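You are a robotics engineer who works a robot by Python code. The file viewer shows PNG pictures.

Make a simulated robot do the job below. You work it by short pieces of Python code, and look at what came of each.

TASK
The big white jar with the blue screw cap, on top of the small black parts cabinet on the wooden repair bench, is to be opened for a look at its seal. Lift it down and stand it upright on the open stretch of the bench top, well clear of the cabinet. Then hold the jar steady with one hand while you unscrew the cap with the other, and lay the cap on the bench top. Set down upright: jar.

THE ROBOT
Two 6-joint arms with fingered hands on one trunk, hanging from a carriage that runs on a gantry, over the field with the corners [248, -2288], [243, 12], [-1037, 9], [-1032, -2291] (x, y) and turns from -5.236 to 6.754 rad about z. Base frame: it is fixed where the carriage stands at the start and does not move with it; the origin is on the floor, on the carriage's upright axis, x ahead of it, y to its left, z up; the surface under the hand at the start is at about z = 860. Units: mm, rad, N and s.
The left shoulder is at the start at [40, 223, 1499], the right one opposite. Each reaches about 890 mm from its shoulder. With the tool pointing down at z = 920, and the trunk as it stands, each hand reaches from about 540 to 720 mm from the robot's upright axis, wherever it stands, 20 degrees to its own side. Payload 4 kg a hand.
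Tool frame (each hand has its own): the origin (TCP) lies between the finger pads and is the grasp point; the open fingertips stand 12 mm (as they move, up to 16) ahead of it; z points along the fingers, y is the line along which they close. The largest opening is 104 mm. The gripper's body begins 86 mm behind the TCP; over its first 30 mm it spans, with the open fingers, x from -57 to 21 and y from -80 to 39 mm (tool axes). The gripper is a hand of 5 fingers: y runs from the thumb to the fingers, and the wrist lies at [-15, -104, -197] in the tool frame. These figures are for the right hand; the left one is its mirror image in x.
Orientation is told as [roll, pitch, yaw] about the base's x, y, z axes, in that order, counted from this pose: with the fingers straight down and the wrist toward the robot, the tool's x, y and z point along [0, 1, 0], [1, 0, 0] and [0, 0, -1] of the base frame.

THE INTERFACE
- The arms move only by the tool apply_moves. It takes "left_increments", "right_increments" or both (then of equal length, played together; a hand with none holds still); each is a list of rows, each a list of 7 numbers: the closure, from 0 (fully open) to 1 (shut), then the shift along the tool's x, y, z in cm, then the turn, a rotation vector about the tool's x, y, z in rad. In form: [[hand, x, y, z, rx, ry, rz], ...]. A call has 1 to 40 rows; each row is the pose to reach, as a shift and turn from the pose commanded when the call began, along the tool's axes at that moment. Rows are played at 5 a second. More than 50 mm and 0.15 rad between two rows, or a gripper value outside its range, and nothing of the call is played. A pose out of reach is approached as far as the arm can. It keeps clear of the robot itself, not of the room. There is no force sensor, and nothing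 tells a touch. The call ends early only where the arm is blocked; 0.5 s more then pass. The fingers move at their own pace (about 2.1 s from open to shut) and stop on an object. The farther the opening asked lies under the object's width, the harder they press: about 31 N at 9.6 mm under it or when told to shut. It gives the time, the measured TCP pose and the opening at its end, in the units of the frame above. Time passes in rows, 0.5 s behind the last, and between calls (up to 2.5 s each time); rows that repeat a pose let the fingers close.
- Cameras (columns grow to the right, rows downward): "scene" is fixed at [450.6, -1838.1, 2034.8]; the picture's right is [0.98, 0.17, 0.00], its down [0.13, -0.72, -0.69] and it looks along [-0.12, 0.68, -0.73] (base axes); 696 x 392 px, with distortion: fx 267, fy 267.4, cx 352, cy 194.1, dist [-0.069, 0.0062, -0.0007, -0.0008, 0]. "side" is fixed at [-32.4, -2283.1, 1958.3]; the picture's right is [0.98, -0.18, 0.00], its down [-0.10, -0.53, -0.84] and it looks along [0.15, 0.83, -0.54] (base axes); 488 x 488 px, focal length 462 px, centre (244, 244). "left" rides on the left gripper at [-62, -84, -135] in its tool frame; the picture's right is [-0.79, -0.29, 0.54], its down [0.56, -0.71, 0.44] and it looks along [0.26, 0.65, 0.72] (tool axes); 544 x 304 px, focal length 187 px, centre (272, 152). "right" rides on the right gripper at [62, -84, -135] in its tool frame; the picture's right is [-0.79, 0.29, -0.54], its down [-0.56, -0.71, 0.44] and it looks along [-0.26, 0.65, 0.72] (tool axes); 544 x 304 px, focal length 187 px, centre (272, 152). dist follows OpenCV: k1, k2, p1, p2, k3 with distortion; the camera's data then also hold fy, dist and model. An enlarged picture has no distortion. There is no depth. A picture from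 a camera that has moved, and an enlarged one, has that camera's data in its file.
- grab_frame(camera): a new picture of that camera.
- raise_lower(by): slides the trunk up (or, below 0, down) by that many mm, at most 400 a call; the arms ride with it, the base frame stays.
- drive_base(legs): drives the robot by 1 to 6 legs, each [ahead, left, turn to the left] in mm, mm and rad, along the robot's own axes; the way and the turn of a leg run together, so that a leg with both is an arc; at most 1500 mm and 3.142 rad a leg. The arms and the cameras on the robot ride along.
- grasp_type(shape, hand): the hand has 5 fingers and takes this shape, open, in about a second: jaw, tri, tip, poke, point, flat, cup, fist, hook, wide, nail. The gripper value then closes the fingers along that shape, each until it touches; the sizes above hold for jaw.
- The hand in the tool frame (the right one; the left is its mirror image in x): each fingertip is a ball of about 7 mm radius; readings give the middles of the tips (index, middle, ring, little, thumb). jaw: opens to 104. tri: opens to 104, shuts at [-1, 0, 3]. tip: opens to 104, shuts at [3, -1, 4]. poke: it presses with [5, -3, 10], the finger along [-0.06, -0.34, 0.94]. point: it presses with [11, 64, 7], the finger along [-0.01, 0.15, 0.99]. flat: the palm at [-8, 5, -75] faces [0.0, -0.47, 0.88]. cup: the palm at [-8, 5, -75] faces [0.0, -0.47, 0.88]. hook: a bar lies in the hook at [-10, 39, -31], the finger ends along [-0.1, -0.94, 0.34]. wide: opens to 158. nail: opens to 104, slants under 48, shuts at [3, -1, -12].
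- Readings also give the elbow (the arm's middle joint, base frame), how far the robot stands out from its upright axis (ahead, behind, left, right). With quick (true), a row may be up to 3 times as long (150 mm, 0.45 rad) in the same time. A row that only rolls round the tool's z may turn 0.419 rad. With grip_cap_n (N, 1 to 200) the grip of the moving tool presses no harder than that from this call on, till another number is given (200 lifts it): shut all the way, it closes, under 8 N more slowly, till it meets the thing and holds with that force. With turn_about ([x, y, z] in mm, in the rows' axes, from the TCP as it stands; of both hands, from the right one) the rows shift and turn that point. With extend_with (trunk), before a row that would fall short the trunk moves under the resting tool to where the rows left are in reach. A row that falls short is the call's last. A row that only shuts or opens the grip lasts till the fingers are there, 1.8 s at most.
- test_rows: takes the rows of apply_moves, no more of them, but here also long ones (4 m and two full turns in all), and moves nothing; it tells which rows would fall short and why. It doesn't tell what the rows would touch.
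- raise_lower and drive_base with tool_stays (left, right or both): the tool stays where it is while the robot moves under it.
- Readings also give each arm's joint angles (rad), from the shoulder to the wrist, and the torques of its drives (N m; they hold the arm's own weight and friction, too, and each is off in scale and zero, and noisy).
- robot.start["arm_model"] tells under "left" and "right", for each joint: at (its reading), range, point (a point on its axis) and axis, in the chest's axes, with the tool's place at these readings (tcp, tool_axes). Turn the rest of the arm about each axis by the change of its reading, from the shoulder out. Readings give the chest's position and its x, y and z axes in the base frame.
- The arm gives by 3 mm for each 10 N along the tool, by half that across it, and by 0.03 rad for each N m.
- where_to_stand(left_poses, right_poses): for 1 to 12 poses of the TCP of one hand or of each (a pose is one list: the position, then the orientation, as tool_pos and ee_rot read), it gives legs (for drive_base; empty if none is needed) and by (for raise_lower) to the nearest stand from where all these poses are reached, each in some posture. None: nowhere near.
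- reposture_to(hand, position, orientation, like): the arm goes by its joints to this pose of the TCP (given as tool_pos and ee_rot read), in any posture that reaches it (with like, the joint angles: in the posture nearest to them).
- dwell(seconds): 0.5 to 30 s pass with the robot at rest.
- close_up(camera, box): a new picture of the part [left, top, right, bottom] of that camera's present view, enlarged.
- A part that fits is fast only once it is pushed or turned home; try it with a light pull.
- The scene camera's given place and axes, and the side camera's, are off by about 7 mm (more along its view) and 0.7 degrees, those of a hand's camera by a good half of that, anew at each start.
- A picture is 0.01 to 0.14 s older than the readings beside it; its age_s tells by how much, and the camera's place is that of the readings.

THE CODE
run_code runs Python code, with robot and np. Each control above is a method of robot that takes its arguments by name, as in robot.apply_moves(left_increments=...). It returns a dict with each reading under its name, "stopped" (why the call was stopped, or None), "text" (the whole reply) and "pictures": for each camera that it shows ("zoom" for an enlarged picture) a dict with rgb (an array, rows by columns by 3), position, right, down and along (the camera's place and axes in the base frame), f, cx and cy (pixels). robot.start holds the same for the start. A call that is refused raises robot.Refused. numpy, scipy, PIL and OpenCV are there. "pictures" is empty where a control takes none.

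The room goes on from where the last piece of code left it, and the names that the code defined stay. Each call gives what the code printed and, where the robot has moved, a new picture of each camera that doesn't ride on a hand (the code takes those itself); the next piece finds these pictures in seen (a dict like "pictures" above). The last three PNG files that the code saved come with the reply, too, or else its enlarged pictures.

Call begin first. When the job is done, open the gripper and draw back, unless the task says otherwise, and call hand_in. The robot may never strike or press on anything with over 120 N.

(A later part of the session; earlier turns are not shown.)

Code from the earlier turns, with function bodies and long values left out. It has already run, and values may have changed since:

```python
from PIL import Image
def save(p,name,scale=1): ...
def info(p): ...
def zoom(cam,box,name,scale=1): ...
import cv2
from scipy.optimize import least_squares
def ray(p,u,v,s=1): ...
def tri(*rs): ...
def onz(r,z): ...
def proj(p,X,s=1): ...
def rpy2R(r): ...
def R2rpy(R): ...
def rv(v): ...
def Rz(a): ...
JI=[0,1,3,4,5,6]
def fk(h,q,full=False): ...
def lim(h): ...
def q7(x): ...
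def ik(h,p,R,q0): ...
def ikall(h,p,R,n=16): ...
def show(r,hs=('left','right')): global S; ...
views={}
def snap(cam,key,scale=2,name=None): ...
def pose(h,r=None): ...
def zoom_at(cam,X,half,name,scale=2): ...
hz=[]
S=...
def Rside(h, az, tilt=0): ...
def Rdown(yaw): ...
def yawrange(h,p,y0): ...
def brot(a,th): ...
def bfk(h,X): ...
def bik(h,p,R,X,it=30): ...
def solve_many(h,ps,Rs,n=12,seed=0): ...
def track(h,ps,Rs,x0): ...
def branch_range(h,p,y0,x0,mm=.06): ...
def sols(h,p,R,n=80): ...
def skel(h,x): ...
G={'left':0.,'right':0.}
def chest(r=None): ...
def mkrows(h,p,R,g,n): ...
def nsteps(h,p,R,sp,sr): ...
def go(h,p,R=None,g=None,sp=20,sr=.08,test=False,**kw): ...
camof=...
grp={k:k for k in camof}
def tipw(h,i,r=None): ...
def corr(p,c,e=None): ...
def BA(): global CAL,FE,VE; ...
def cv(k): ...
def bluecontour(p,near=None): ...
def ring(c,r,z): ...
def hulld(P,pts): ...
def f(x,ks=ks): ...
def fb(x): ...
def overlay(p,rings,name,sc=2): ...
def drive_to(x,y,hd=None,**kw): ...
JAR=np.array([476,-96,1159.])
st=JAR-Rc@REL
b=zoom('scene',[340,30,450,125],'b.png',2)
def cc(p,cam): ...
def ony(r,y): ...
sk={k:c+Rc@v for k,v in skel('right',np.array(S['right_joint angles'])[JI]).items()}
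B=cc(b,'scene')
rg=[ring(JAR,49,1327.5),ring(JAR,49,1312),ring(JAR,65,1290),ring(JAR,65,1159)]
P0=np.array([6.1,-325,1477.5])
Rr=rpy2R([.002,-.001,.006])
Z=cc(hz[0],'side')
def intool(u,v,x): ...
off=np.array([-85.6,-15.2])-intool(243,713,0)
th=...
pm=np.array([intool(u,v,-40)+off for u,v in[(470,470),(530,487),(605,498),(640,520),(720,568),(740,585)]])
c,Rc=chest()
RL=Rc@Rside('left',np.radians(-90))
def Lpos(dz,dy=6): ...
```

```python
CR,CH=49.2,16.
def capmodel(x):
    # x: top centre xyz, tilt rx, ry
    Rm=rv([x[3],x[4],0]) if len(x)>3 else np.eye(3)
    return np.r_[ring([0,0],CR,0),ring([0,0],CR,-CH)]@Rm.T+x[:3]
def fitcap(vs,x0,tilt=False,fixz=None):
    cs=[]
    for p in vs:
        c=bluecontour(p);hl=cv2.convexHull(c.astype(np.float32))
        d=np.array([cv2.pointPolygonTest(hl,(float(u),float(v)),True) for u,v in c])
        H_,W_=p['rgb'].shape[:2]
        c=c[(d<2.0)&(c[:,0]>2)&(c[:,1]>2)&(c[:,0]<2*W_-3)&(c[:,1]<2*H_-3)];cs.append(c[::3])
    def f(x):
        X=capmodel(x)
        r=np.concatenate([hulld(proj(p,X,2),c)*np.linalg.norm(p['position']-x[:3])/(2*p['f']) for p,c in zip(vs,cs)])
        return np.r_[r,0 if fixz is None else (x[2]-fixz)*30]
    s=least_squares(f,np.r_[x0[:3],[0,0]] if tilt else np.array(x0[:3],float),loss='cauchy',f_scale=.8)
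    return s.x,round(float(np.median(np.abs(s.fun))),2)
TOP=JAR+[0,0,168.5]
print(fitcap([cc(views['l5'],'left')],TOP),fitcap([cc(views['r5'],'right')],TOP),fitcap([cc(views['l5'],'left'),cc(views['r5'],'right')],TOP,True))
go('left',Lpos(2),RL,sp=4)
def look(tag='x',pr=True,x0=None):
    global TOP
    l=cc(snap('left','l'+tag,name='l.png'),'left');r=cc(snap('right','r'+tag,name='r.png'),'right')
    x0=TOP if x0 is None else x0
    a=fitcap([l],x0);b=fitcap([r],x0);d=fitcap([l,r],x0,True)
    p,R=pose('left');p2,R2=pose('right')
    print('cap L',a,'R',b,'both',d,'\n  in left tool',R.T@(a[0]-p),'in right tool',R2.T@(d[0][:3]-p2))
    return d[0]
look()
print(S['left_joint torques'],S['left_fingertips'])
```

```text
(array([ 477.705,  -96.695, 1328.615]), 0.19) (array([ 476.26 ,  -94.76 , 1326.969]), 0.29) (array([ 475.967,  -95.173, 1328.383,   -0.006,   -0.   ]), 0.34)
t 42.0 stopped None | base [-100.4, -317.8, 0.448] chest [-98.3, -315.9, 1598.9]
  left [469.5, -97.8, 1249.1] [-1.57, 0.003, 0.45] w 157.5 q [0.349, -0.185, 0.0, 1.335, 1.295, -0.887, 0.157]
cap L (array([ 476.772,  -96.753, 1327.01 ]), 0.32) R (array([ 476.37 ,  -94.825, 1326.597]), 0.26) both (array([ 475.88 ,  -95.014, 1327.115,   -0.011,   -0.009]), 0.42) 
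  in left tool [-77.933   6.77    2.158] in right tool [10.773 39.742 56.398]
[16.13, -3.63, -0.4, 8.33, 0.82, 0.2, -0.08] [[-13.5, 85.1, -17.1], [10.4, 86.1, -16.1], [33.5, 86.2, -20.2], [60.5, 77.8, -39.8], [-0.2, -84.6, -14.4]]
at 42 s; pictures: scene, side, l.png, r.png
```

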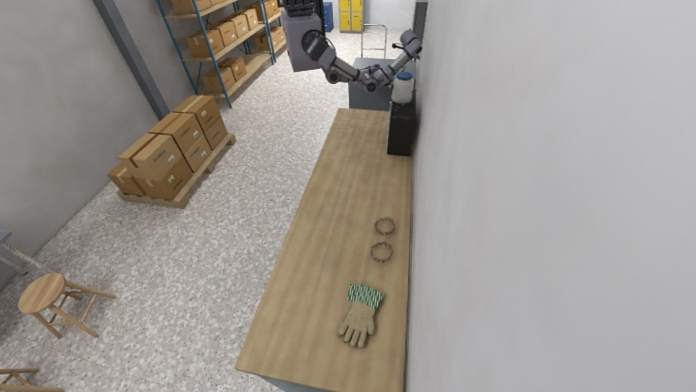

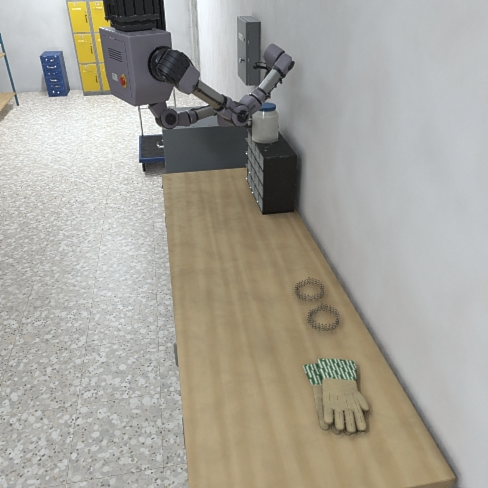

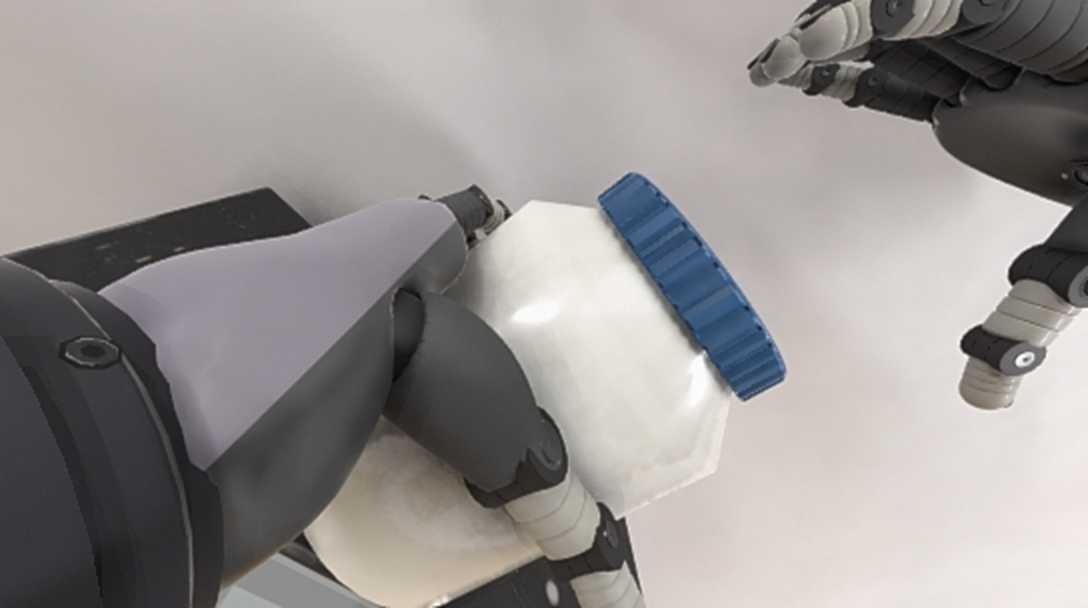

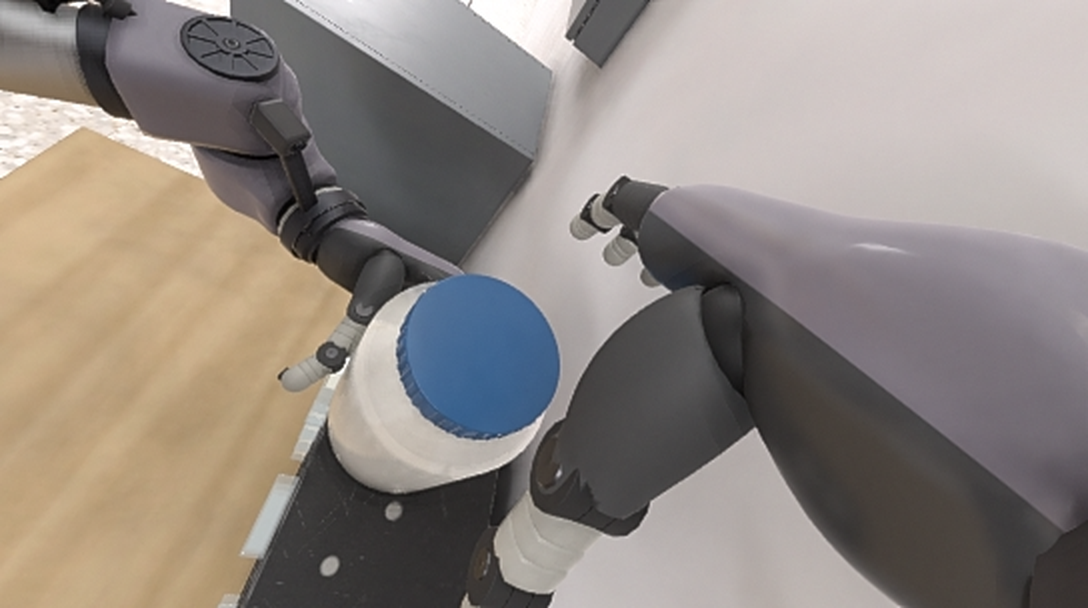

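```python
def rel(h,dp=(0,0,0),w=(0,0,0),g=None,n=1,hold=0,**kw):
    p,R=pose(h)
    if g is None:g=G[h]
    G[h]=g;d=R.T@np.array(dp,float);ww=R.T@np.array(w,float)
    rows=[[float(g)]+(d*k/n/10).tolist()+(ww*k/n).tolist() for k in range(1,n+1)];rows+=[rows[-1]]*hold
    r=show(robot.apply_moves(**{h+'_increments':rows},**kw),(h,))
    if r['stopped'] or 'short' in r['text']: print(r['text'][-500:])
    return r
rel('left',RL@[0,0,2.],n=2)
T0L=np.array(S['left_joint torques']);print(T0L)
r=rel('left',g=1,hold=3,grip_cap_n=8)
print(r['text'])
look()
```

```text
t 42.7 stopped None | base [-100.4, -317.9, 0.448] chest [-98.3, -315.9, 1598.9]
  left [469.6, -99.1, 1252.5] [-1.57, 0.003, 0.45] w 157.7 q [0.347, -0.187, 0.0, 1.34, 1.293, -0.887, 0.161]
[15.95 -4.34 -0.51  8.21  0.88  0.25 -0.09]
t 44.4 stopped None | base [-100.4, -317.8, 0.448] chest [-98.3, -315.6, 1598.9]
  left [470.8, -96.4, 1250.3] [-1.568, 0.001, 0.458] w 144.3 q [0.349, -0.187, 0.0, 1.339, 1.293, -0.881, 0.155]
t: 44.4
left_tool_pos: [470.8, -96.4, 1250.3]
left_ee_rot: [-1.568, 0.001, 0.458]
left_grip_width: 144.3
left_shape: wide
left_fingertips: [[-13.0, 73.8, -8.0], [10.5, 73.8, -5.4], [32.7, 73.8, -8.1], [58.7, 71.2, -31.7], [0.5, -82.9, -13.1]]
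left_joint angles: [0.349, -0.187, 0.0, 1.339, 1.293, -0.881, 0.155]
left_joint torques: [15.49, -5.82, -0.42, 8.02, 1.29, -0.7, 0.0]
left_elbow: [-1.4, -91.9, 1291.0]
right_tool_pos: [478.3, -135.6, 1383.7]
right_ee_rot: [0.003, 0.003, 1.36]
right_grip_width: 157.0
right_shape: wide
right_fingertips: [[13.9, 84.7, -17.6], [-9.7, 85.8, -15.4], [-34.4, 86.5, -20.1], [-60.2, 77.4, -40.4], [0.0, -85.1, -14.4]]
right_joint angles: [0.81, 0.028, 0.0, 1.459, -2.604, 1.808, 2.466]
right_joint torques: [22.29, -1.16, 0.65, 7.58, 1.39, -0.44, 0.01]
right_elbow: [281.7, -391.3, 1381.4]
left joints allow a turn about the tool's z of: [0.698, 0.0]
trunk travel left (down, up): [-772.0, 28.0]
robot x, y, heading: [-100.4, -317.8, 0.448]
stands out: [704.0, 94.0, 288.0, 284.0]
chest position: [-98.3, -315.6, 1598.9]
chest axes: [[0.901, 0.4338, 0.0002], [-0.4338, 0.901, 0.0005], [0.0, -0.0005, 1.0]]
cap L (array([ 476.21 ,  -95.682, 1326.644]), 0.56) R (array([ 476.381,  -95.366, 1326.62 ]), 0.2) both (array([ 476.155,  -95.362, 1326.748,   -0.007,   -0.006]), 0.39) 
  in left tool [-76.354   5.094   1.534] in right tool [10.346 39.07  56.866]
at 44 s; pictures: scene, side, l.png, r.png
```

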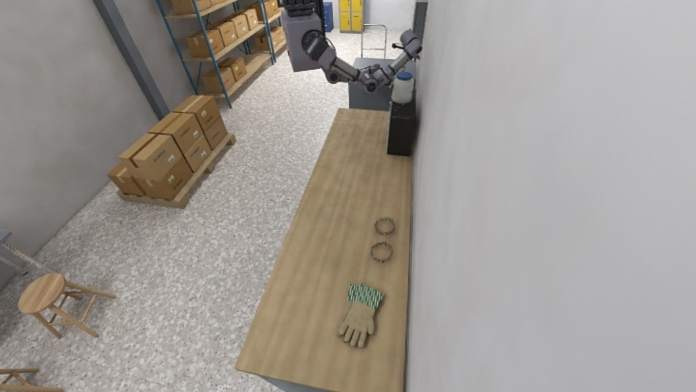

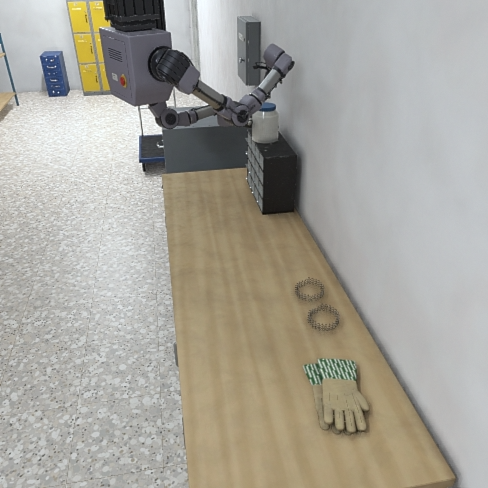

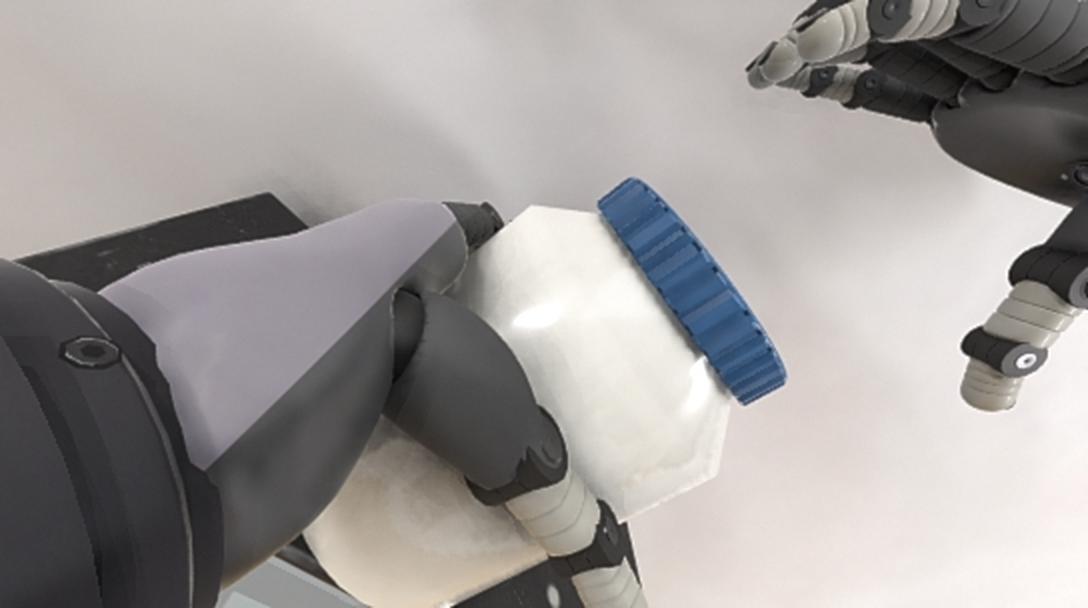

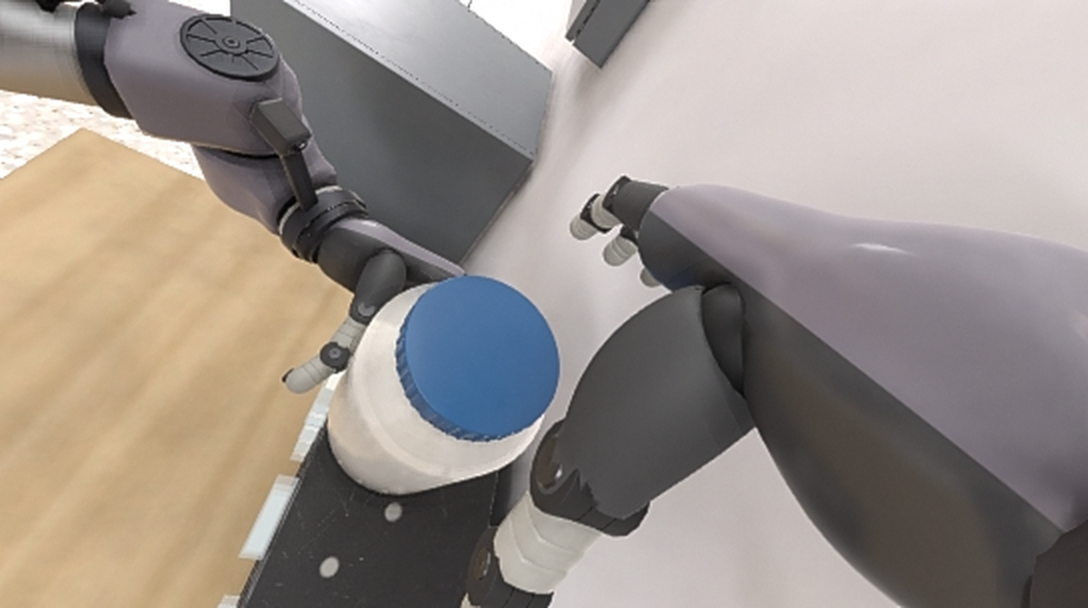

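```python
JAR=np.array([476.2,-95.6,1159.])
r=rel('left',g=0,hold=1)
go('left',Lpos(7.5,2),RL,sp=3)
look()
print(S['left_joint torques'])
r=rel('left',g=1,hold=3,grip_cap_n=8)
print(S['left_joint torques'],S['left_fingertips'])
look()
```

```text
t 46.0 stopped None | base [-100.4, -317.9, 0.448] chest [-98.4, -315.8, 1598.9]
  left [470.2, -97.2, 1251.3] [-1.571, 0.004, 0.449] w 157.3 q [0.349, -0.187, 0.0, 1.337, 1.295, -0.887, 0.159]
t 47.0 stopped None | base [-100.4, -317.9, 0.448] chest [-98.4, -316.0, 1598.9]
  left [470.7, -91.4, 1250.9] [-1.571, 0.003, 0.452] w 157.2 q [0.361, -0.171, 0.0, 1.323, 1.312, -0.885, 0.154]
cap L (array([ 475.35 ,  -95.057, 1327.974]), 0.39) R (array([ 476.403,  -95.208, 1326.632]), 0.24) both (array([ 476.2  ,  -95.685, 1327.773,    0.004,    0.011]), 0.23) 
  in left tool [-77.08    2.354   5.336] in right tool [10.245 39.269 55.64 ]
[16.88, -3.05, -0.38, 7.99, 0.77, 0.38, -0.07]
t 49.2 stopped None | base [-100.4, -317.8, 0.448] chest [-98.2, -315.7, 1598.9]
  left [471.9, -88.5, 1250.6] [-1.573, -0.007, 0.457] w 130.7 q [0.361, -0.168, 0.0, 1.319, 1.326, -0.878, 0.138]
[15.16, -5.5, -0.44, 7.71, 1.06, -0.65, -0.11] [[-11.6, 69.9, -3.3], [10.0, 68.9, -1.4], [32.4, 68.0, -4.7], [57.6, 64.0, -25.0], [-0.3, -82.3, -11.5]]
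cap L (array([ 477.779,  -95.995, 1328.501]), 0.23) R (array([ 476.39 ,  -95.619, 1326.761]), 0.26) both (array([ 476.191,  -95.898, 1328.178,   -0.   ,    0.005]), 0.33) 
  in left tool [-77.865   2.514   9.492] in right tool [10.224 38.646 55.438]
at 49 s; pictures: scene, side, l.png, r.png
```

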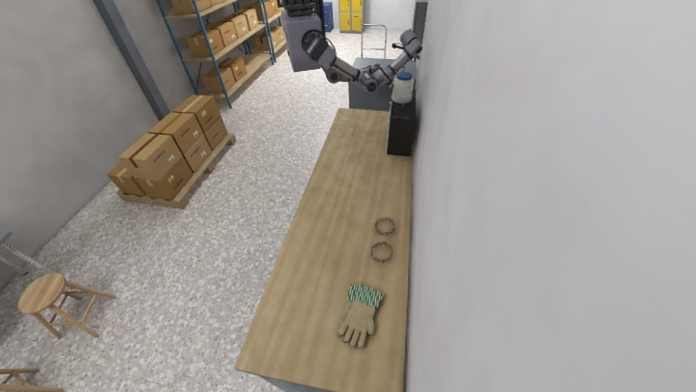

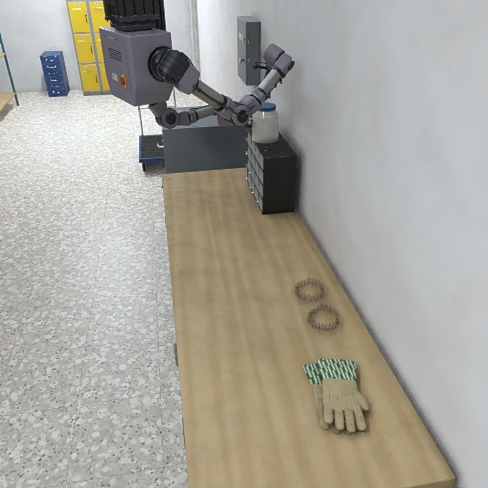

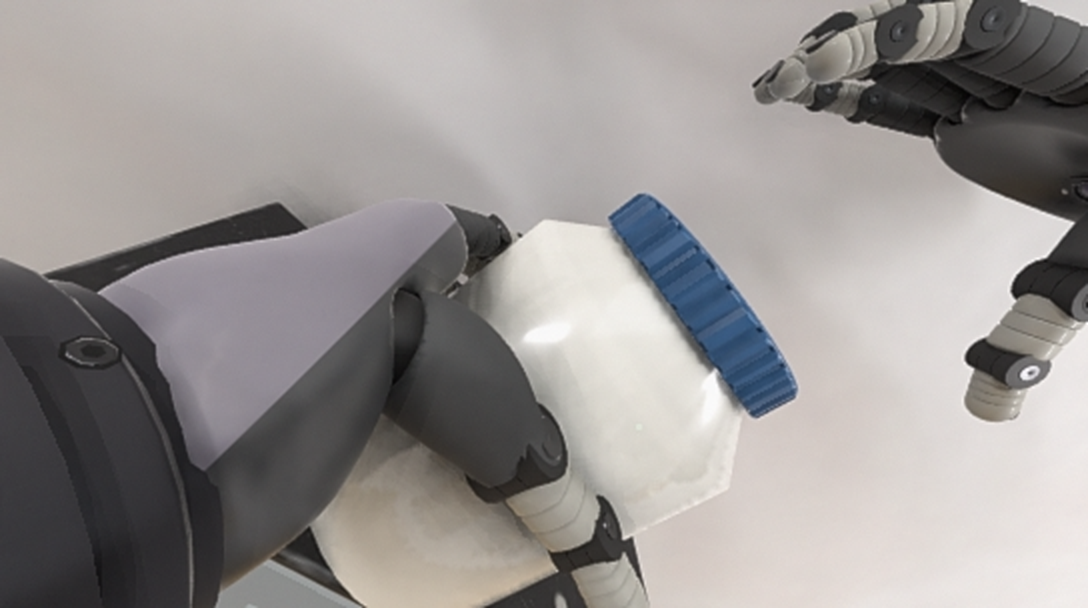

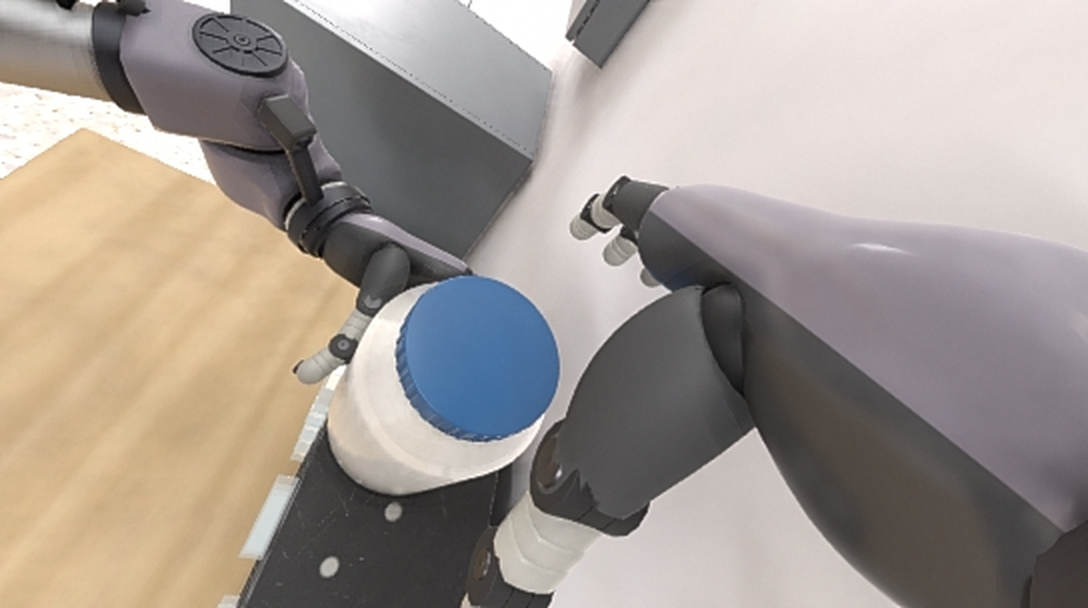

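```python
r=rel('left',g=0,hold=1)
print(S['left_fingertips'])
for g in[.08,.14,.19,.23,.28]:
    r=rel('left',g=g,hold=2,grip_cap_n=12)
    print(g,S['left_joint torques'],S['left_fingertips'])
look()
```

```text
t 50.8 stopped None | base [-100.4, -317.9, 0.448] chest [-98.3, -315.9, 1598.9]
  left [470.9, -90.5, 1251.4] [-1.573, -0.005, 0.451] w 158.0 q [0.363, -0.169, 0.0, 1.316, 1.326, -0.885, 0.138]
[[-14.6, 85.1, -16.7], [9.8, 85.2, -16.7], [34.2, 85.4, -19.9], [59.5, 76.3, -36.9], [-0.5, -84.6, -14.9]]
t 53.0 stopped None | base [-100.4, -317.8, 0.448] chest [-98.6, -315.9, 1598.9]
  left [470.5, -91.0, 1250.9] [-1.573, -0.003, 0.453] w 144.9 q [0.36, -0.169, 0.0, 1.319, 1.325, -0.885, 0.14]
0.08 [17.41, -3.68, -0.44, 7.96, 0.81, 0.63, -0.08] [[-13.2, 79.2, -11.1], [9.8, 80.2, -10.2], [33.4, 79.4, -14.6], [59.2, 73.4, -33.3], [-1.5, -79.8, -11.2]]
t 54.2 stopped None | base [-100.4, -317.9, 0.448] chest [-98.7, -315.9, 1598.9]
  left [470.2, -90.9, 1250.9] [-1.573, -0.003, 0.453] w 142.1 q [0.36, -0.169, 0.0, 1.321, 1.323, -0.885, 0.141]
0.14 [16.7, -3.79, -0.41, 8.5, 0.72, 0.83, -0.08] [[-12.5, 75.7, -10.1], [9.8, 77.8, -9.3], [32.8, 74.1, -8.9], [58.0, 68.4, -29.1], [-0.1, -78.4, -10.2]]
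t 55.0 stopped None | base [-100.4, -317.9, 0.448] chest [-98.6, -315.9, 1598.9]
  left [470.2, -90.9, 1250.9] [-1.573, -0.003, 0.453] w 142.1 q [0.36, -0.169, 0.0, 1.321, 1.323, -0.885, 0.141]
0.19 [17.06, -4.07, -0.46, 8.13, 0.64, 0.83, -0.05] [[-12.5, 75.7, -10.1], [9.8, 77.8, -9.3], [32.8, 74.1, -8.9], [58.0, 68.4, -29.1], [0.1, -78.5, -8.9]]
t 55.8 stopped None | base [-100.4, -317.9, 0.448] chest [-98.6, -315.9, 1598.9]
  left [470.2, -90.9, 1250.9] [-1.573, -0.003, 0.453] w 142.1 q [0.36, -0.169, 0.0, 1.321, 1.323, -0.885, 0.141]
0.23 [17.19, -4.23, -0.45, 8.14, 0.66, 0.83, -0.05] [[-12.5, 75.7, -10.1], [9.8, 77.8, -9.3], [32.8, 74.1, -8.9], [58.0, 68.4, -29.1], [0.1, -78.5, -8.9]]
t 56.6 stopped None | base [-100.4, -317.9, 0.448] chest [-98.6, -315.9, 1598.9]
  left [470.2, -90.9, 1250.9] [-1.573, -0.003, 0.453] w 142.1 q [0.36, -0.169, 0.0, 1.321, 1.325, -0.885, 0.141]
0.28 [17.19, -4.12, -0.41, 8.25, 0.66, 0.82, -0.04] [[-12.5, 75.7, -10.1], [9.8, 77.8, -9.3], [32.8, 74.1, -8.9], [58.0, 68.4, -29.1], [0.1, -78.5, -8.9]]
cap L (array([ 478.011,  -96.973, 1328.05 ]), 0.2) R (array([ 478.773,  -95.618, 1326.807]), 0.24) both (array([ 478.254,  -96.285, 1328.004,   -0.002,    0.003]), 0.3) 
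  in left tool [-77.117   4.597   9.049] in right tool [ 7.799 39.076 55.202]
at 57 s; pictures: scene, side, l.png, r.png
```

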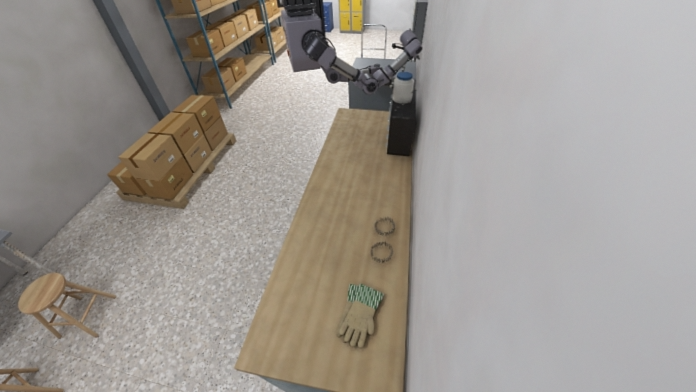

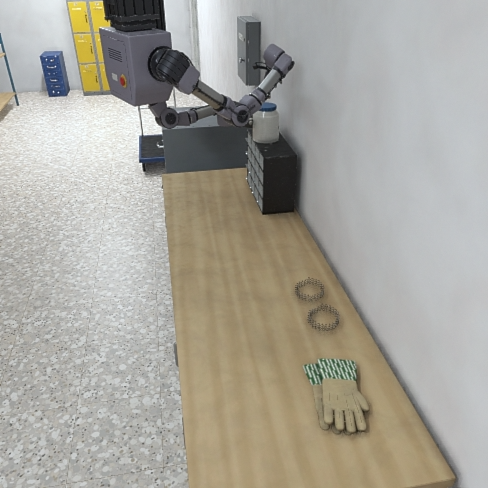

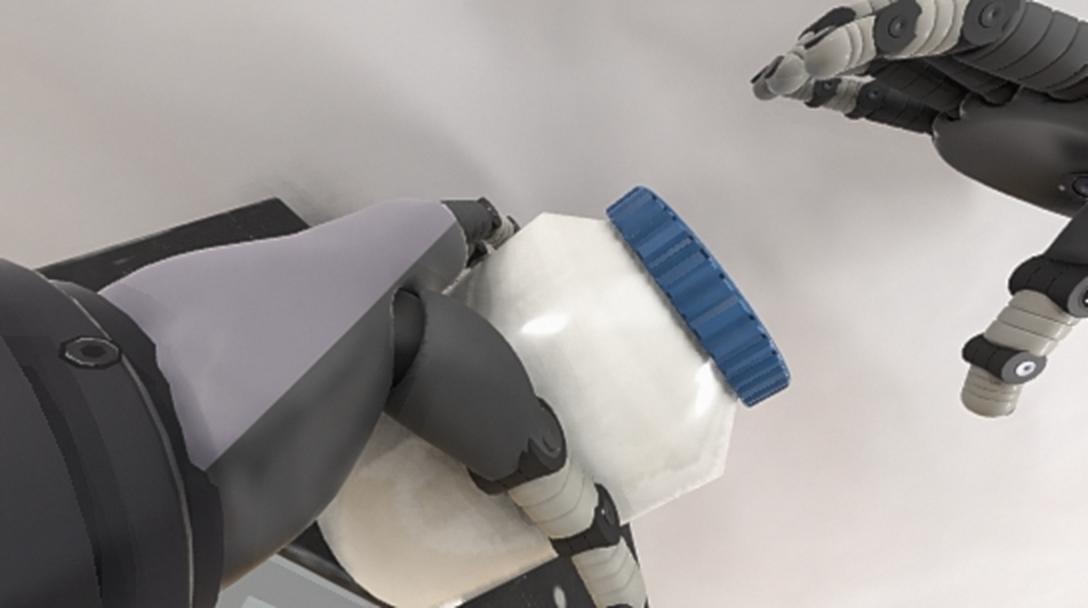

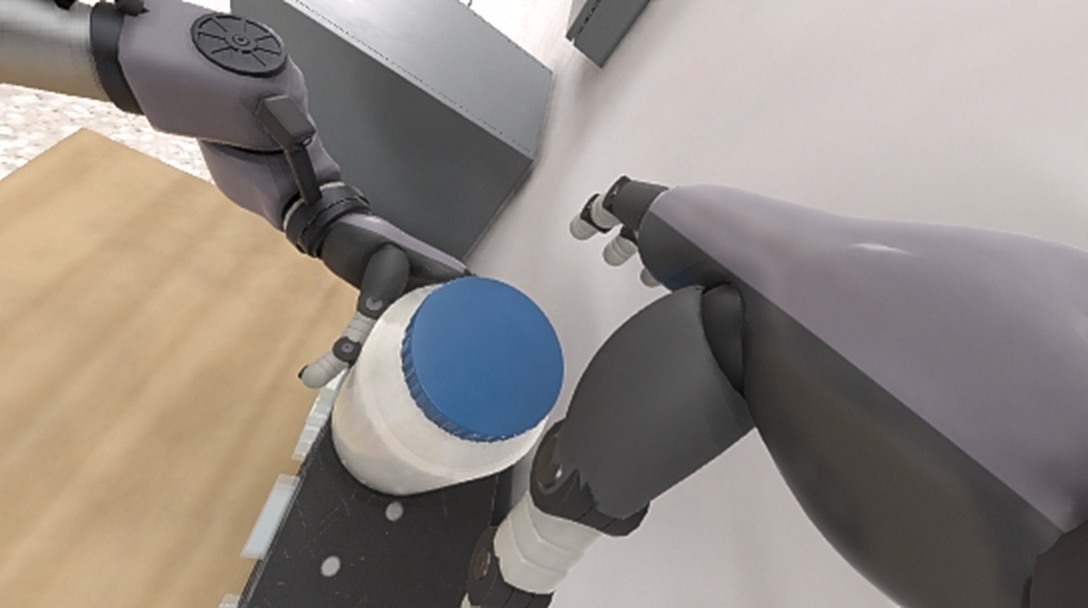

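```python
JAR=np.array([478.4,-95.9,1159.]);TOP=JAR+[0,0,168.5]
r=rel('left',g=0,hold=1)
go('left',Lpos(95,2),RL,sp=15)
ims=[]
for g in[0,.1,.2,.3,.4]:
    r=rel('left',g=g,hold=3,grip_cap_n=200)
    print(g,S['left_fingertips'])
    z=robot.close_up(camera='right',box=[100,40,300,160])['pictures']['zoom'];ims.append(z['rgb'])
r=rel('left',g=0,hold=2)
ims.append(ims[0]*0)
Image.fromarray(np.vstack([np.hstack(ims[:3]),np.hstack(ims[3:])]).astype(np.uint8)).save('m.png')
```

```text
t 57.8 stopped None | base [-100.4, -317.9, 0.448] chest [-98.3, -316.0, 1598.9]
  left [471.8, -91.7, 1251.3] [-1.573, -0.005, 0.453] w 157.0 q [0.363, -0.169, 0.0, 1.316, 1.325, -0.885, 0.138]
t 59.5 stopped None | base [-100.4, -317.9, 0.448] chest [-98.2, -316.0, 1598.9]
  left [435.9, -11.4, 1249.9] [-1.568, 0.002, 0.451] w 157.0 q [0.36, 0.023, 0.0, 1.344, 1.491, -0.934, 0.171]
t 60.4 stopped None | base [-100.4, -317.9, 0.448] chest [-98.3, -316.0, 1598.9]
  left [436.0, -11.3, 1250.2] [-1.568, 0.002, 0.451] w 157.0 q [0.36, 0.023, 0.0, 1.346, 1.489, -0.934, 0.171]
0 [[-13.6, 84.8, -16.8], [10.3, 86.0, -16.2], [34.0, 85.2, -18.6], [59.6, 78.1, -40.2], [0.2, -85.4, -14.2]]
t 61.8 stopped None | base [-100.4, -317.9, 0.448] chest [-98.3, -316.0, 1598.9]
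  left [436.0, -11.3, 1250.2] [-1.568, 0.002, 0.451] w 141.8 q [0.36, 0.023, 0.0, 1.346, 1.489, -0.934, 0.171]
0.1 [[-13.5, 78.1, -10.0], [10.5, 77.4, -8.5], [32.8, 78.1, -12.5], [57.5, 68.8, -29.3], [-0.6, -77.4, -10.3]]
t 63.8 stopped None | base [-100.4, -317.9, 0.448] chest [-98.3, -316.0, 1598.9]
  left [436.0, -11.3, 1250.2] [-1.568, 0.002, 0.451] w 129.0 q [0.36, 0.023, 0.0, 1.346, 1.489, -0.934, 0.171]
0.2 [[-11.4, 69.3, -4.5], [9.1, 71.3, -3.6], [31.8, 70.1, -6.4], [57.2, 65.4, -26.1], [-0.3, -70.8, -3.6]]
t 65.4 stopped None | base [-100.4, -317.9, 0.448] chest [-98.3, -316.0, 1598.9]
  left [436.0, -11.3, 1250.2] [-1.568, 0.002, 0.451] w 110.4 q [0.36, 0.023, 0.0, 1.346, 1.489, -0.934, 0.171]
0.3 [[-10.7, 60.7, 0.7], [10.0, 62.2, 2.4], [31.9, 63.1, -2.4], [55.5, 58.0, -20.0], [0.5, -62.5, -0.1]]
t 67.0 stopped None | base [-100.4, -317.9, 0.448] chest [-98.3, -316.0, 1598.9]
  left [436.0, -11.3, 1250.2] [-1.568, 0.002, 0.451] w 95.0 q [0.36, 0.023, 0.0, 1.346, 1.489, -0.934, 0.171]
0.4 [[-9.8, 53.4, 4.2], [10.0, 53.9, 3.9], [31.5, 54.9, -0.5], [53.4, 51.6, -16.4], [0.6, -54.4, 2.0]]
t 68.8 stopped None | base [-100.4, -317.9, 0.448] chest [-98.3, -316.0, 1598.9]
  left [436.0, -11.3, 1250.2] [-1.568, 0.002, 0.451] w 157.0 q [0.36, 0.023, 0.0, 1.346, 1.489, -0.934, 0.171]
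at 69 s; pictures: scene, side, m.png
```

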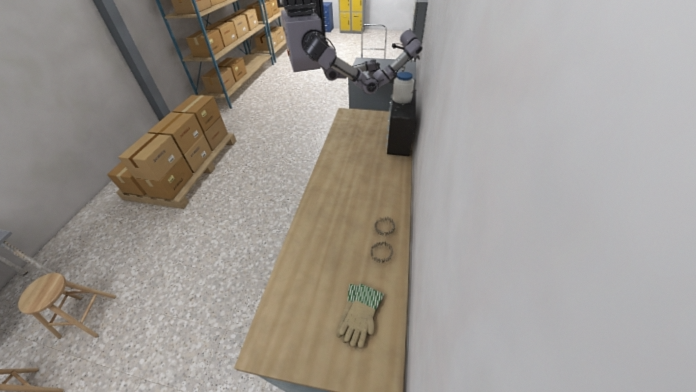

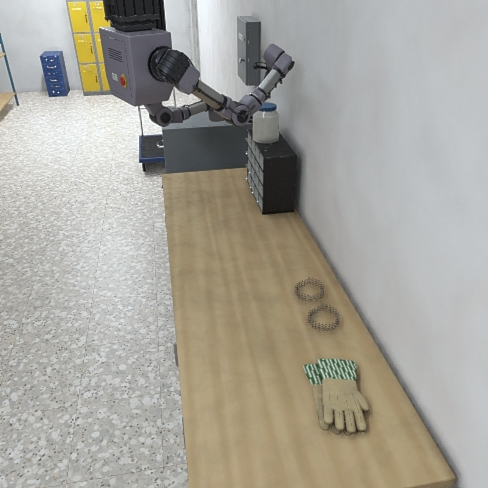

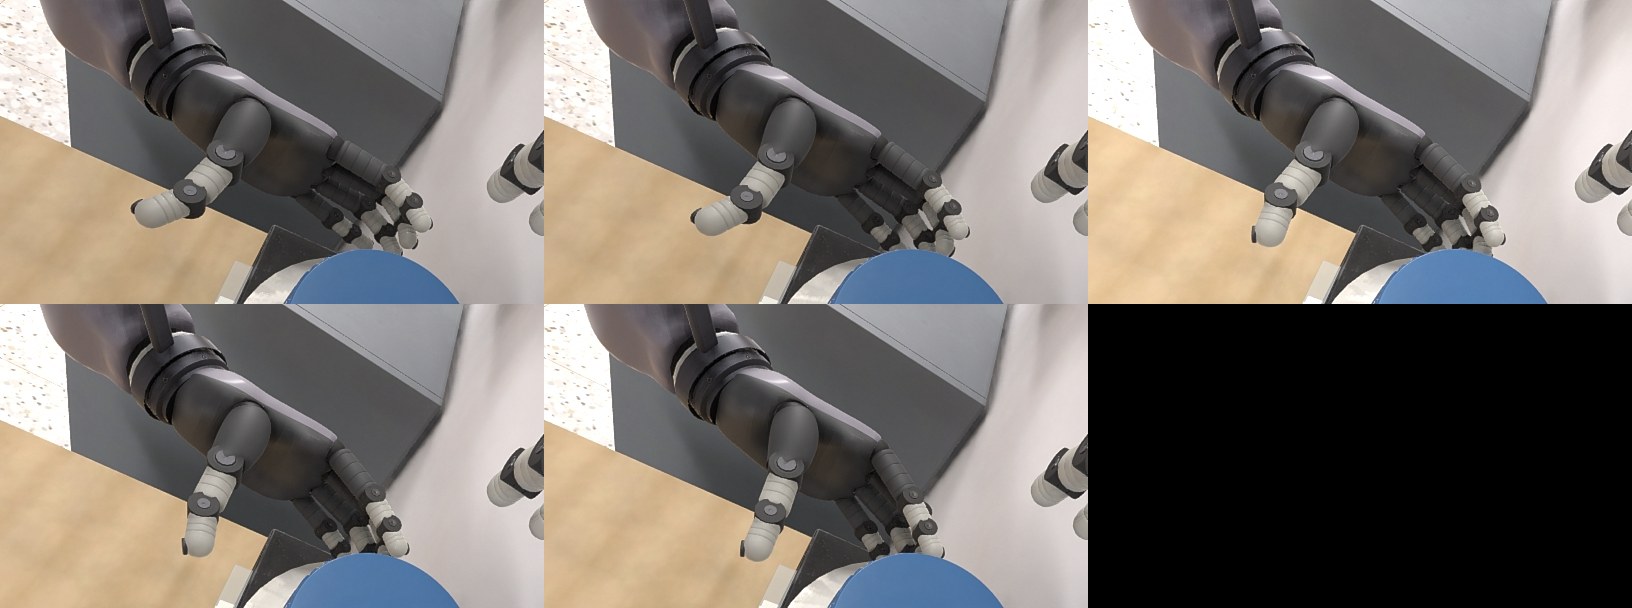

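```python
ims=[]
for g in[0,.11,.135,.16,.185,.21]:
    r=robot.apply_moves(left_increments=[[g,0,0,0,0,0,0]]*4);S=r
    print(g,S['left_grip_width'],S['left_fingertips'])
    z=robot.close_up(camera='right',box=[135,75,225,135])['pictures']['zoom'];ims.append(np.array(z['rgb']).astype(np.uint8).copy())
for im in ims:
    im[:,::50]=(im[:,::50]*.5+np.array([127,0,0])).astype(np.uint8)
Image.fromarray(np.vstack([np.hstack(ims[:3]),np.hstack(ims[3:])])).save('m.png')
r=rel('left',g=0,hold=2)
```

```text
0 157.0 [[-13.2, 84.8, -16.9], [9.6, 85.6, -16.5], [33.5, 86.0, -18.4], [58.9, 74.7, -37.4], [0.1, -85.1, -15.1]]
0.11 140.6 [[-12.8, 75.9, -9.3], [10.4, 77.4, -8.6], [33.2, 76.7, -12.0], [58.8, 71.9, -31.2], [-0.2, -78.6, -10.0]]
0.135 136.5 [[-12.8, 75.5, -6.4], [9.6, 75.9, -7.6], [33.0, 74.9, -10.8], [57.8, 70.0, -30.0], [0.6, -77.2, -6.5]]
0.16 130.6 [[-11.7, 72.1, -5.1], [10.5, 73.2, -4.0], [32.9, 73.4, -7.4], [56.9, 65.6, -26.6], [0.5, -74.1, -4.9]]
0.185 130.6 [[-11.9, 70.1, -4.6], [9.5, 71.1, -4.0], [31.8, 71.1, -8.3], [57.3, 62.2, -23.8], [-0.1, -71.8, -3.8]]
0.21 123.3 [[-11.8, 69.0, -2.8], [9.1, 70.3, -1.7], [32.3, 69.5, -5.7], [56.5, 63.2, -25.5], [-0.2, -69.7, -3.4]]
t 78.0 stopped None | base [-100.4, -317.9, 0.448] chest [-98.3, -316.0, 1598.9]
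  left [436.0, -11.3, 1250.2] [-1.568, 0.002, 0.451] w 155.3 q [0.36, 0.023, 0.0, 1.346, 1.489, -0.934, 0.171]
at 78 s; pictures: scene, side, m.png
```

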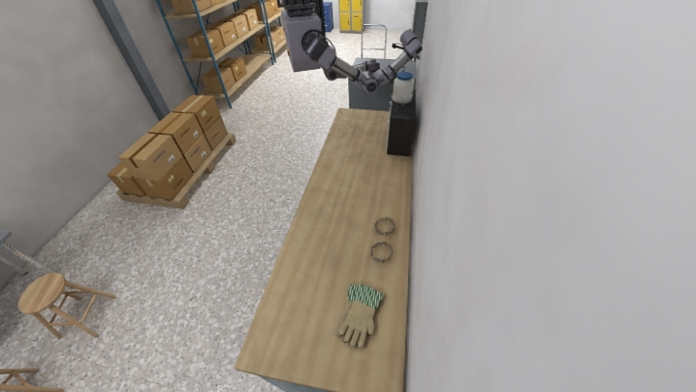

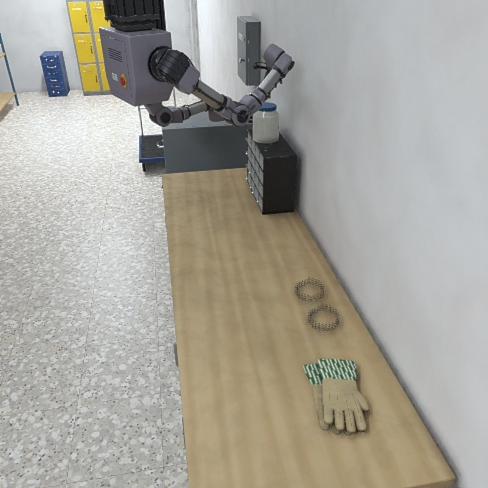

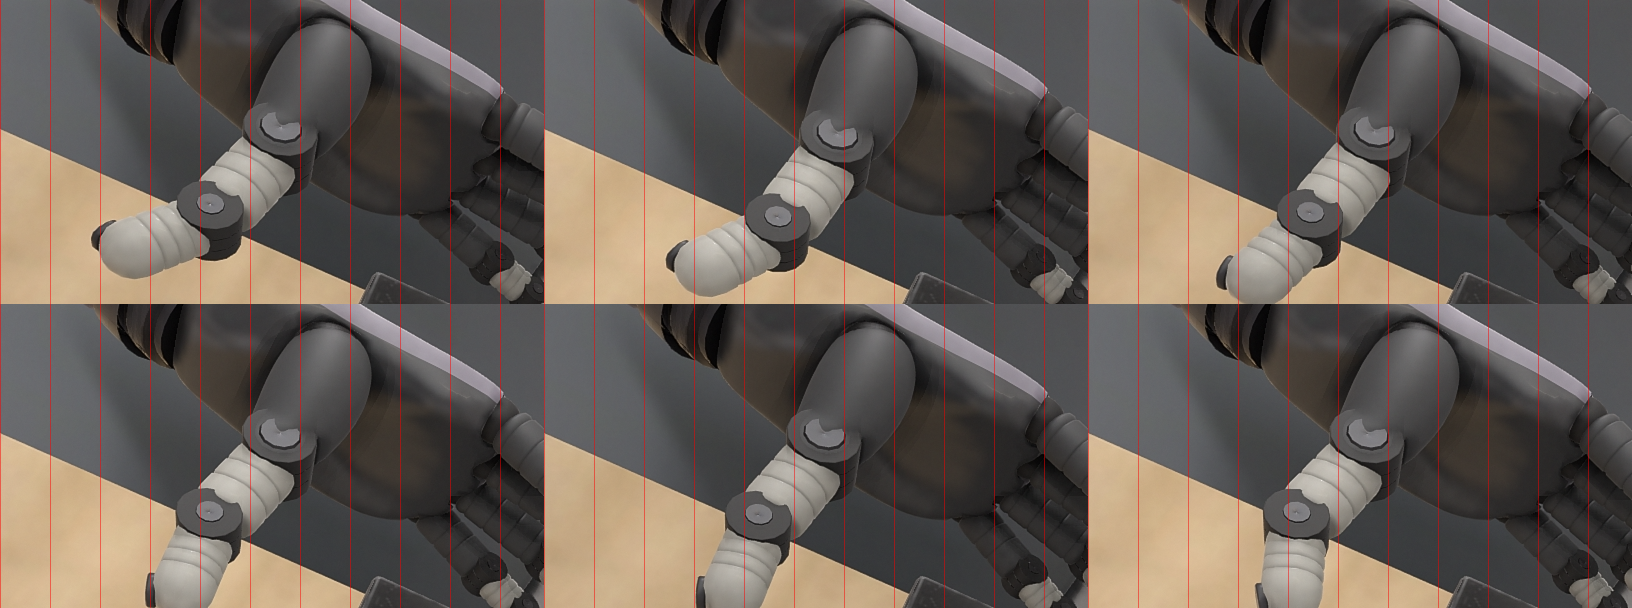

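```python
r=rel('left',g=.158,hold=4)
print(S['left_fingertips'])
t=look();JAR[:2]=t[:2];TOP=t[:3].copy()
go('left',Lpos(30,.5),RL,sp=12)
go('left',Lpos(14,.5),RL,sp=4)
look()
go('left',Lpos(5,1),RL,sp=2)
print(S['left_joint torques'],S['left_fingertips'])
look()
```

```text
t 80.0 stopped None | base [-100.4, -317.9, 0.448] chest [-98.3, -316.0, 1598.9]
  left [436.0, -11.3, 1250.2] [-1.568, 0.002, 0.451] w 133.6 q [0.36, 0.023, 0.0, 1.346, 1.489, -0.934, 0.171]
[[-13.7, 72.1, -7.1], [9.9, 73.9, -5.4], [33.7, 75.1, -9.1], [56.4, 66.1, -26.5], [-0.1, -73.5, -5.0]]
cap L (array([ 477.815,  -97.234, 1328.592]), 0.31) R (array([ 478.797,  -95.553, 1326.823]), 0.26) both (array([ 478.342,  -96.285, 1328.39 ,   -0.   ,    0.009]), 0.34) 
  in left tool [-78.659   0.021  95.348] in right tool [ 8.124 39.107 55.117]
t 81.7 stopped None | base [-100.4, -317.8, 0.448] chest [-98.2, -315.9, 1598.9]
  left [464.1, -69.9, 1252.9] [-1.571, 0.002, 0.443] w 133.6 q [0.372, -0.119, 0.0, 1.323, 1.358, -0.908, 0.164]
t 82.9 stopped None | base [-100.4, -317.9, 0.448] chest [-98.3, -316.0, 1598.9]
  left [470.9, -83.3, 1249.5] [-1.573, 0.004, 0.453] w 133.6 q [0.372, -0.154, 0.0, 1.307, 1.333, -0.887, 0.148]
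cap L (array([ 478.935,  -97.9  , 1327.349]), 0.3) R (array([ 478.634,  -95.552, 1326.978]), 0.27) both (array([ 478.117,  -95.745, 1327.455,   -0.013,   -0.008]), 0.51) 
  in left tool [-77.815   0.523  16.816] in right tool [ 8.574 39.668 56.053]
t 84.6 stopped None | base [-100.4, -317.8, 0.448] chest [-98.5, -315.7, 1598.9]
  left [475.5, -90.8, 1250.8] [-1.572, -0.005, 0.449] w 133.6 q [0.379, -0.168, 0.0, 1.295, 1.332, -0.883, 0.131]
[17.62, -4.69, -0.44, 8.17, 0.92, 0.18, 0.0] [[-13.7, 72.1, -7.1], [9.9, 73.9, -5.4], [33.7, 75.1, -9.1], [56.4, 66.1, -26.5], [-0.9, -75.4, -4.7]]
cap L (array([ 480.16 ,  -96.956, 1328.288]), 0.28) R (array([ 478.928,  -95.895, 1326.806]), 0.25) both (array([ 478.766,  -96.23 , 1327.977,   -0.002,    0.005]), 0.31) 
  in left tool [-77.471   1.913   7.661] in right tool [ 7.245 38.944 55.328]
at 85 s; pictures: scene, side, l.png, r.png
```

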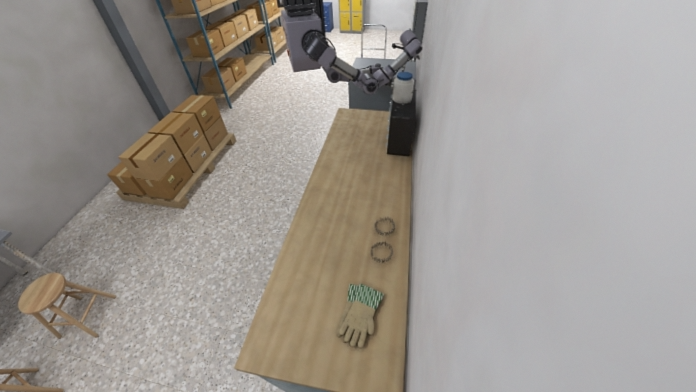

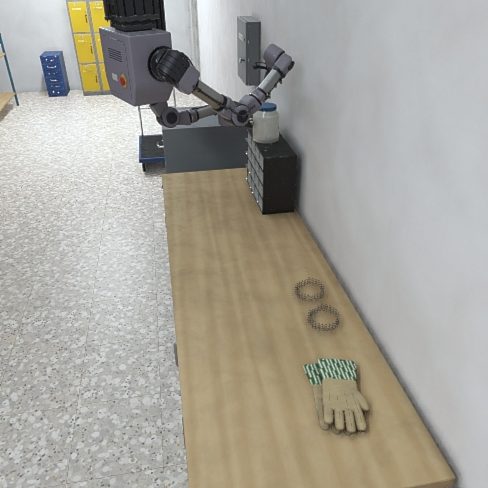

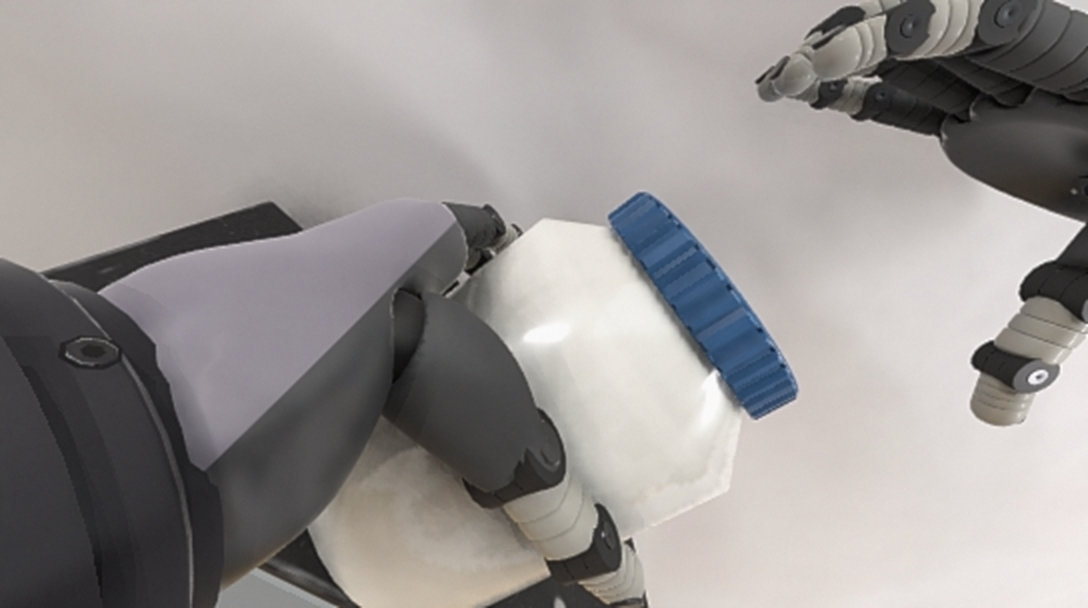

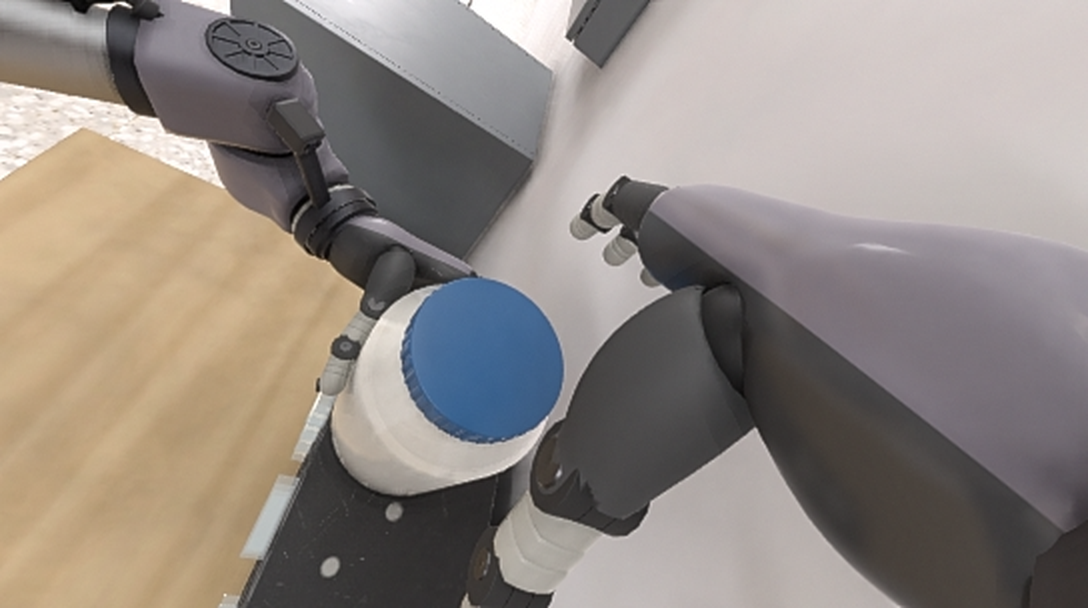

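```python
for g,cap_ in[(.21,10),(.3,15),(1,200)]:
    r=rel('left',g=g,hold=4,grip_cap_n=cap_)
    print(g,S['left_joint torques'],S['left_fingertips'])
    look()
```

```text
t 85.7 stopped None | base [-100.4, -317.9, 0.448] chest [-98.5, -315.9, 1598.9]
  left [475.7, -90.9, 1251.2] [-1.57, -0.005, 0.449] w 131.5 q [0.379, -0.169, 0.0, 1.297, 1.33, -0.883, 0.131]
0.21 [17.01, -4.95, -0.35, 8.16, 0.95, 0.34, 0.01] [[-12.3, 70.0, -4.3], [10.3, 70.8, -4.2], [31.9, 69.7, -4.3], [57.2, 62.6, -24.1], [-0.4, -72.0, -4.4]]
cap L (array([ 480.726,  -96.902, 1328.168]), 0.39) R (array([ 479.757,  -96.194, 1326.805]), 0.24) both (array([ 479.686,  -96.513, 1327.781,    0.002,    0.008]), 0.3) 
  in left tool [-76.963   2.307   7.527] in right tool [ 6.426 39.034 55.522]
t 86.9 stopped None | base [-100.4, -317.8, 0.448] chest [-98.5, -315.8, 1598.9]
  left [475.7, -90.9, 1251.2] [-1.57, -0.005, 0.449] w 131.4 q [0.379, -0.169, 0.0, 1.297, 1.33, -0.883, 0.131]
0.3 [17.0, -4.68, -0.36, 8.25, 0.9, 0.32, 0.0] [[-12.3, 70.0, -4.3], [10.3, 70.8, -4.2], [31.9, 69.7, -4.3], [57.2, 62.6, -24.1], [-0.4, -71.3, -4.0]]
cap L (array([ 480.805,  -97.074, 1328.165]), 0.4) R (array([ 479.792,  -96.04 , 1326.669]), 0.25) both (array([ 479.668,  -96.433, 1327.764,    0.001,    0.008]), 0.31) 
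  in left tool [-76.96    2.304   7.716] in right tool [ 6.461 39.109 55.539]
t 88.1 stopped None | base [-100.4, -317.8, 0.448] chest [-98.5, -315.8, 1598.9]
  left [475.7, -90.9, 1251.2] [-1.57, -0.005, 0.449] w 131.4 q [0.379, -0.169, 0.0, 1.297, 1.33, -0.883, 0.131]
1 [17.05, -4.72, -0.37, 8.41, 0.93, 0.32, -0.01] [[-12.3, 70.0, -4.3], [10.3, 70.8, -4.2], [31.9, 69.7, -4.3], [57.2, 62.6, -24.1], [-0.4, -71.3, -4.0]]
cap L (array([ 480.724,  -96.973, 1328.151]), 0.38) R (array([ 479.805,  -96.03 , 1326.695]), 0.27) both (array([ 479.698,  -96.385, 1327.775,    0.001,    0.008]), 0.32) 
  in left tool [-76.947   2.275   7.591] in right tool [ 6.442 39.163 55.528]
at 88 s; pictures: scene, side, l.png, r.png
```

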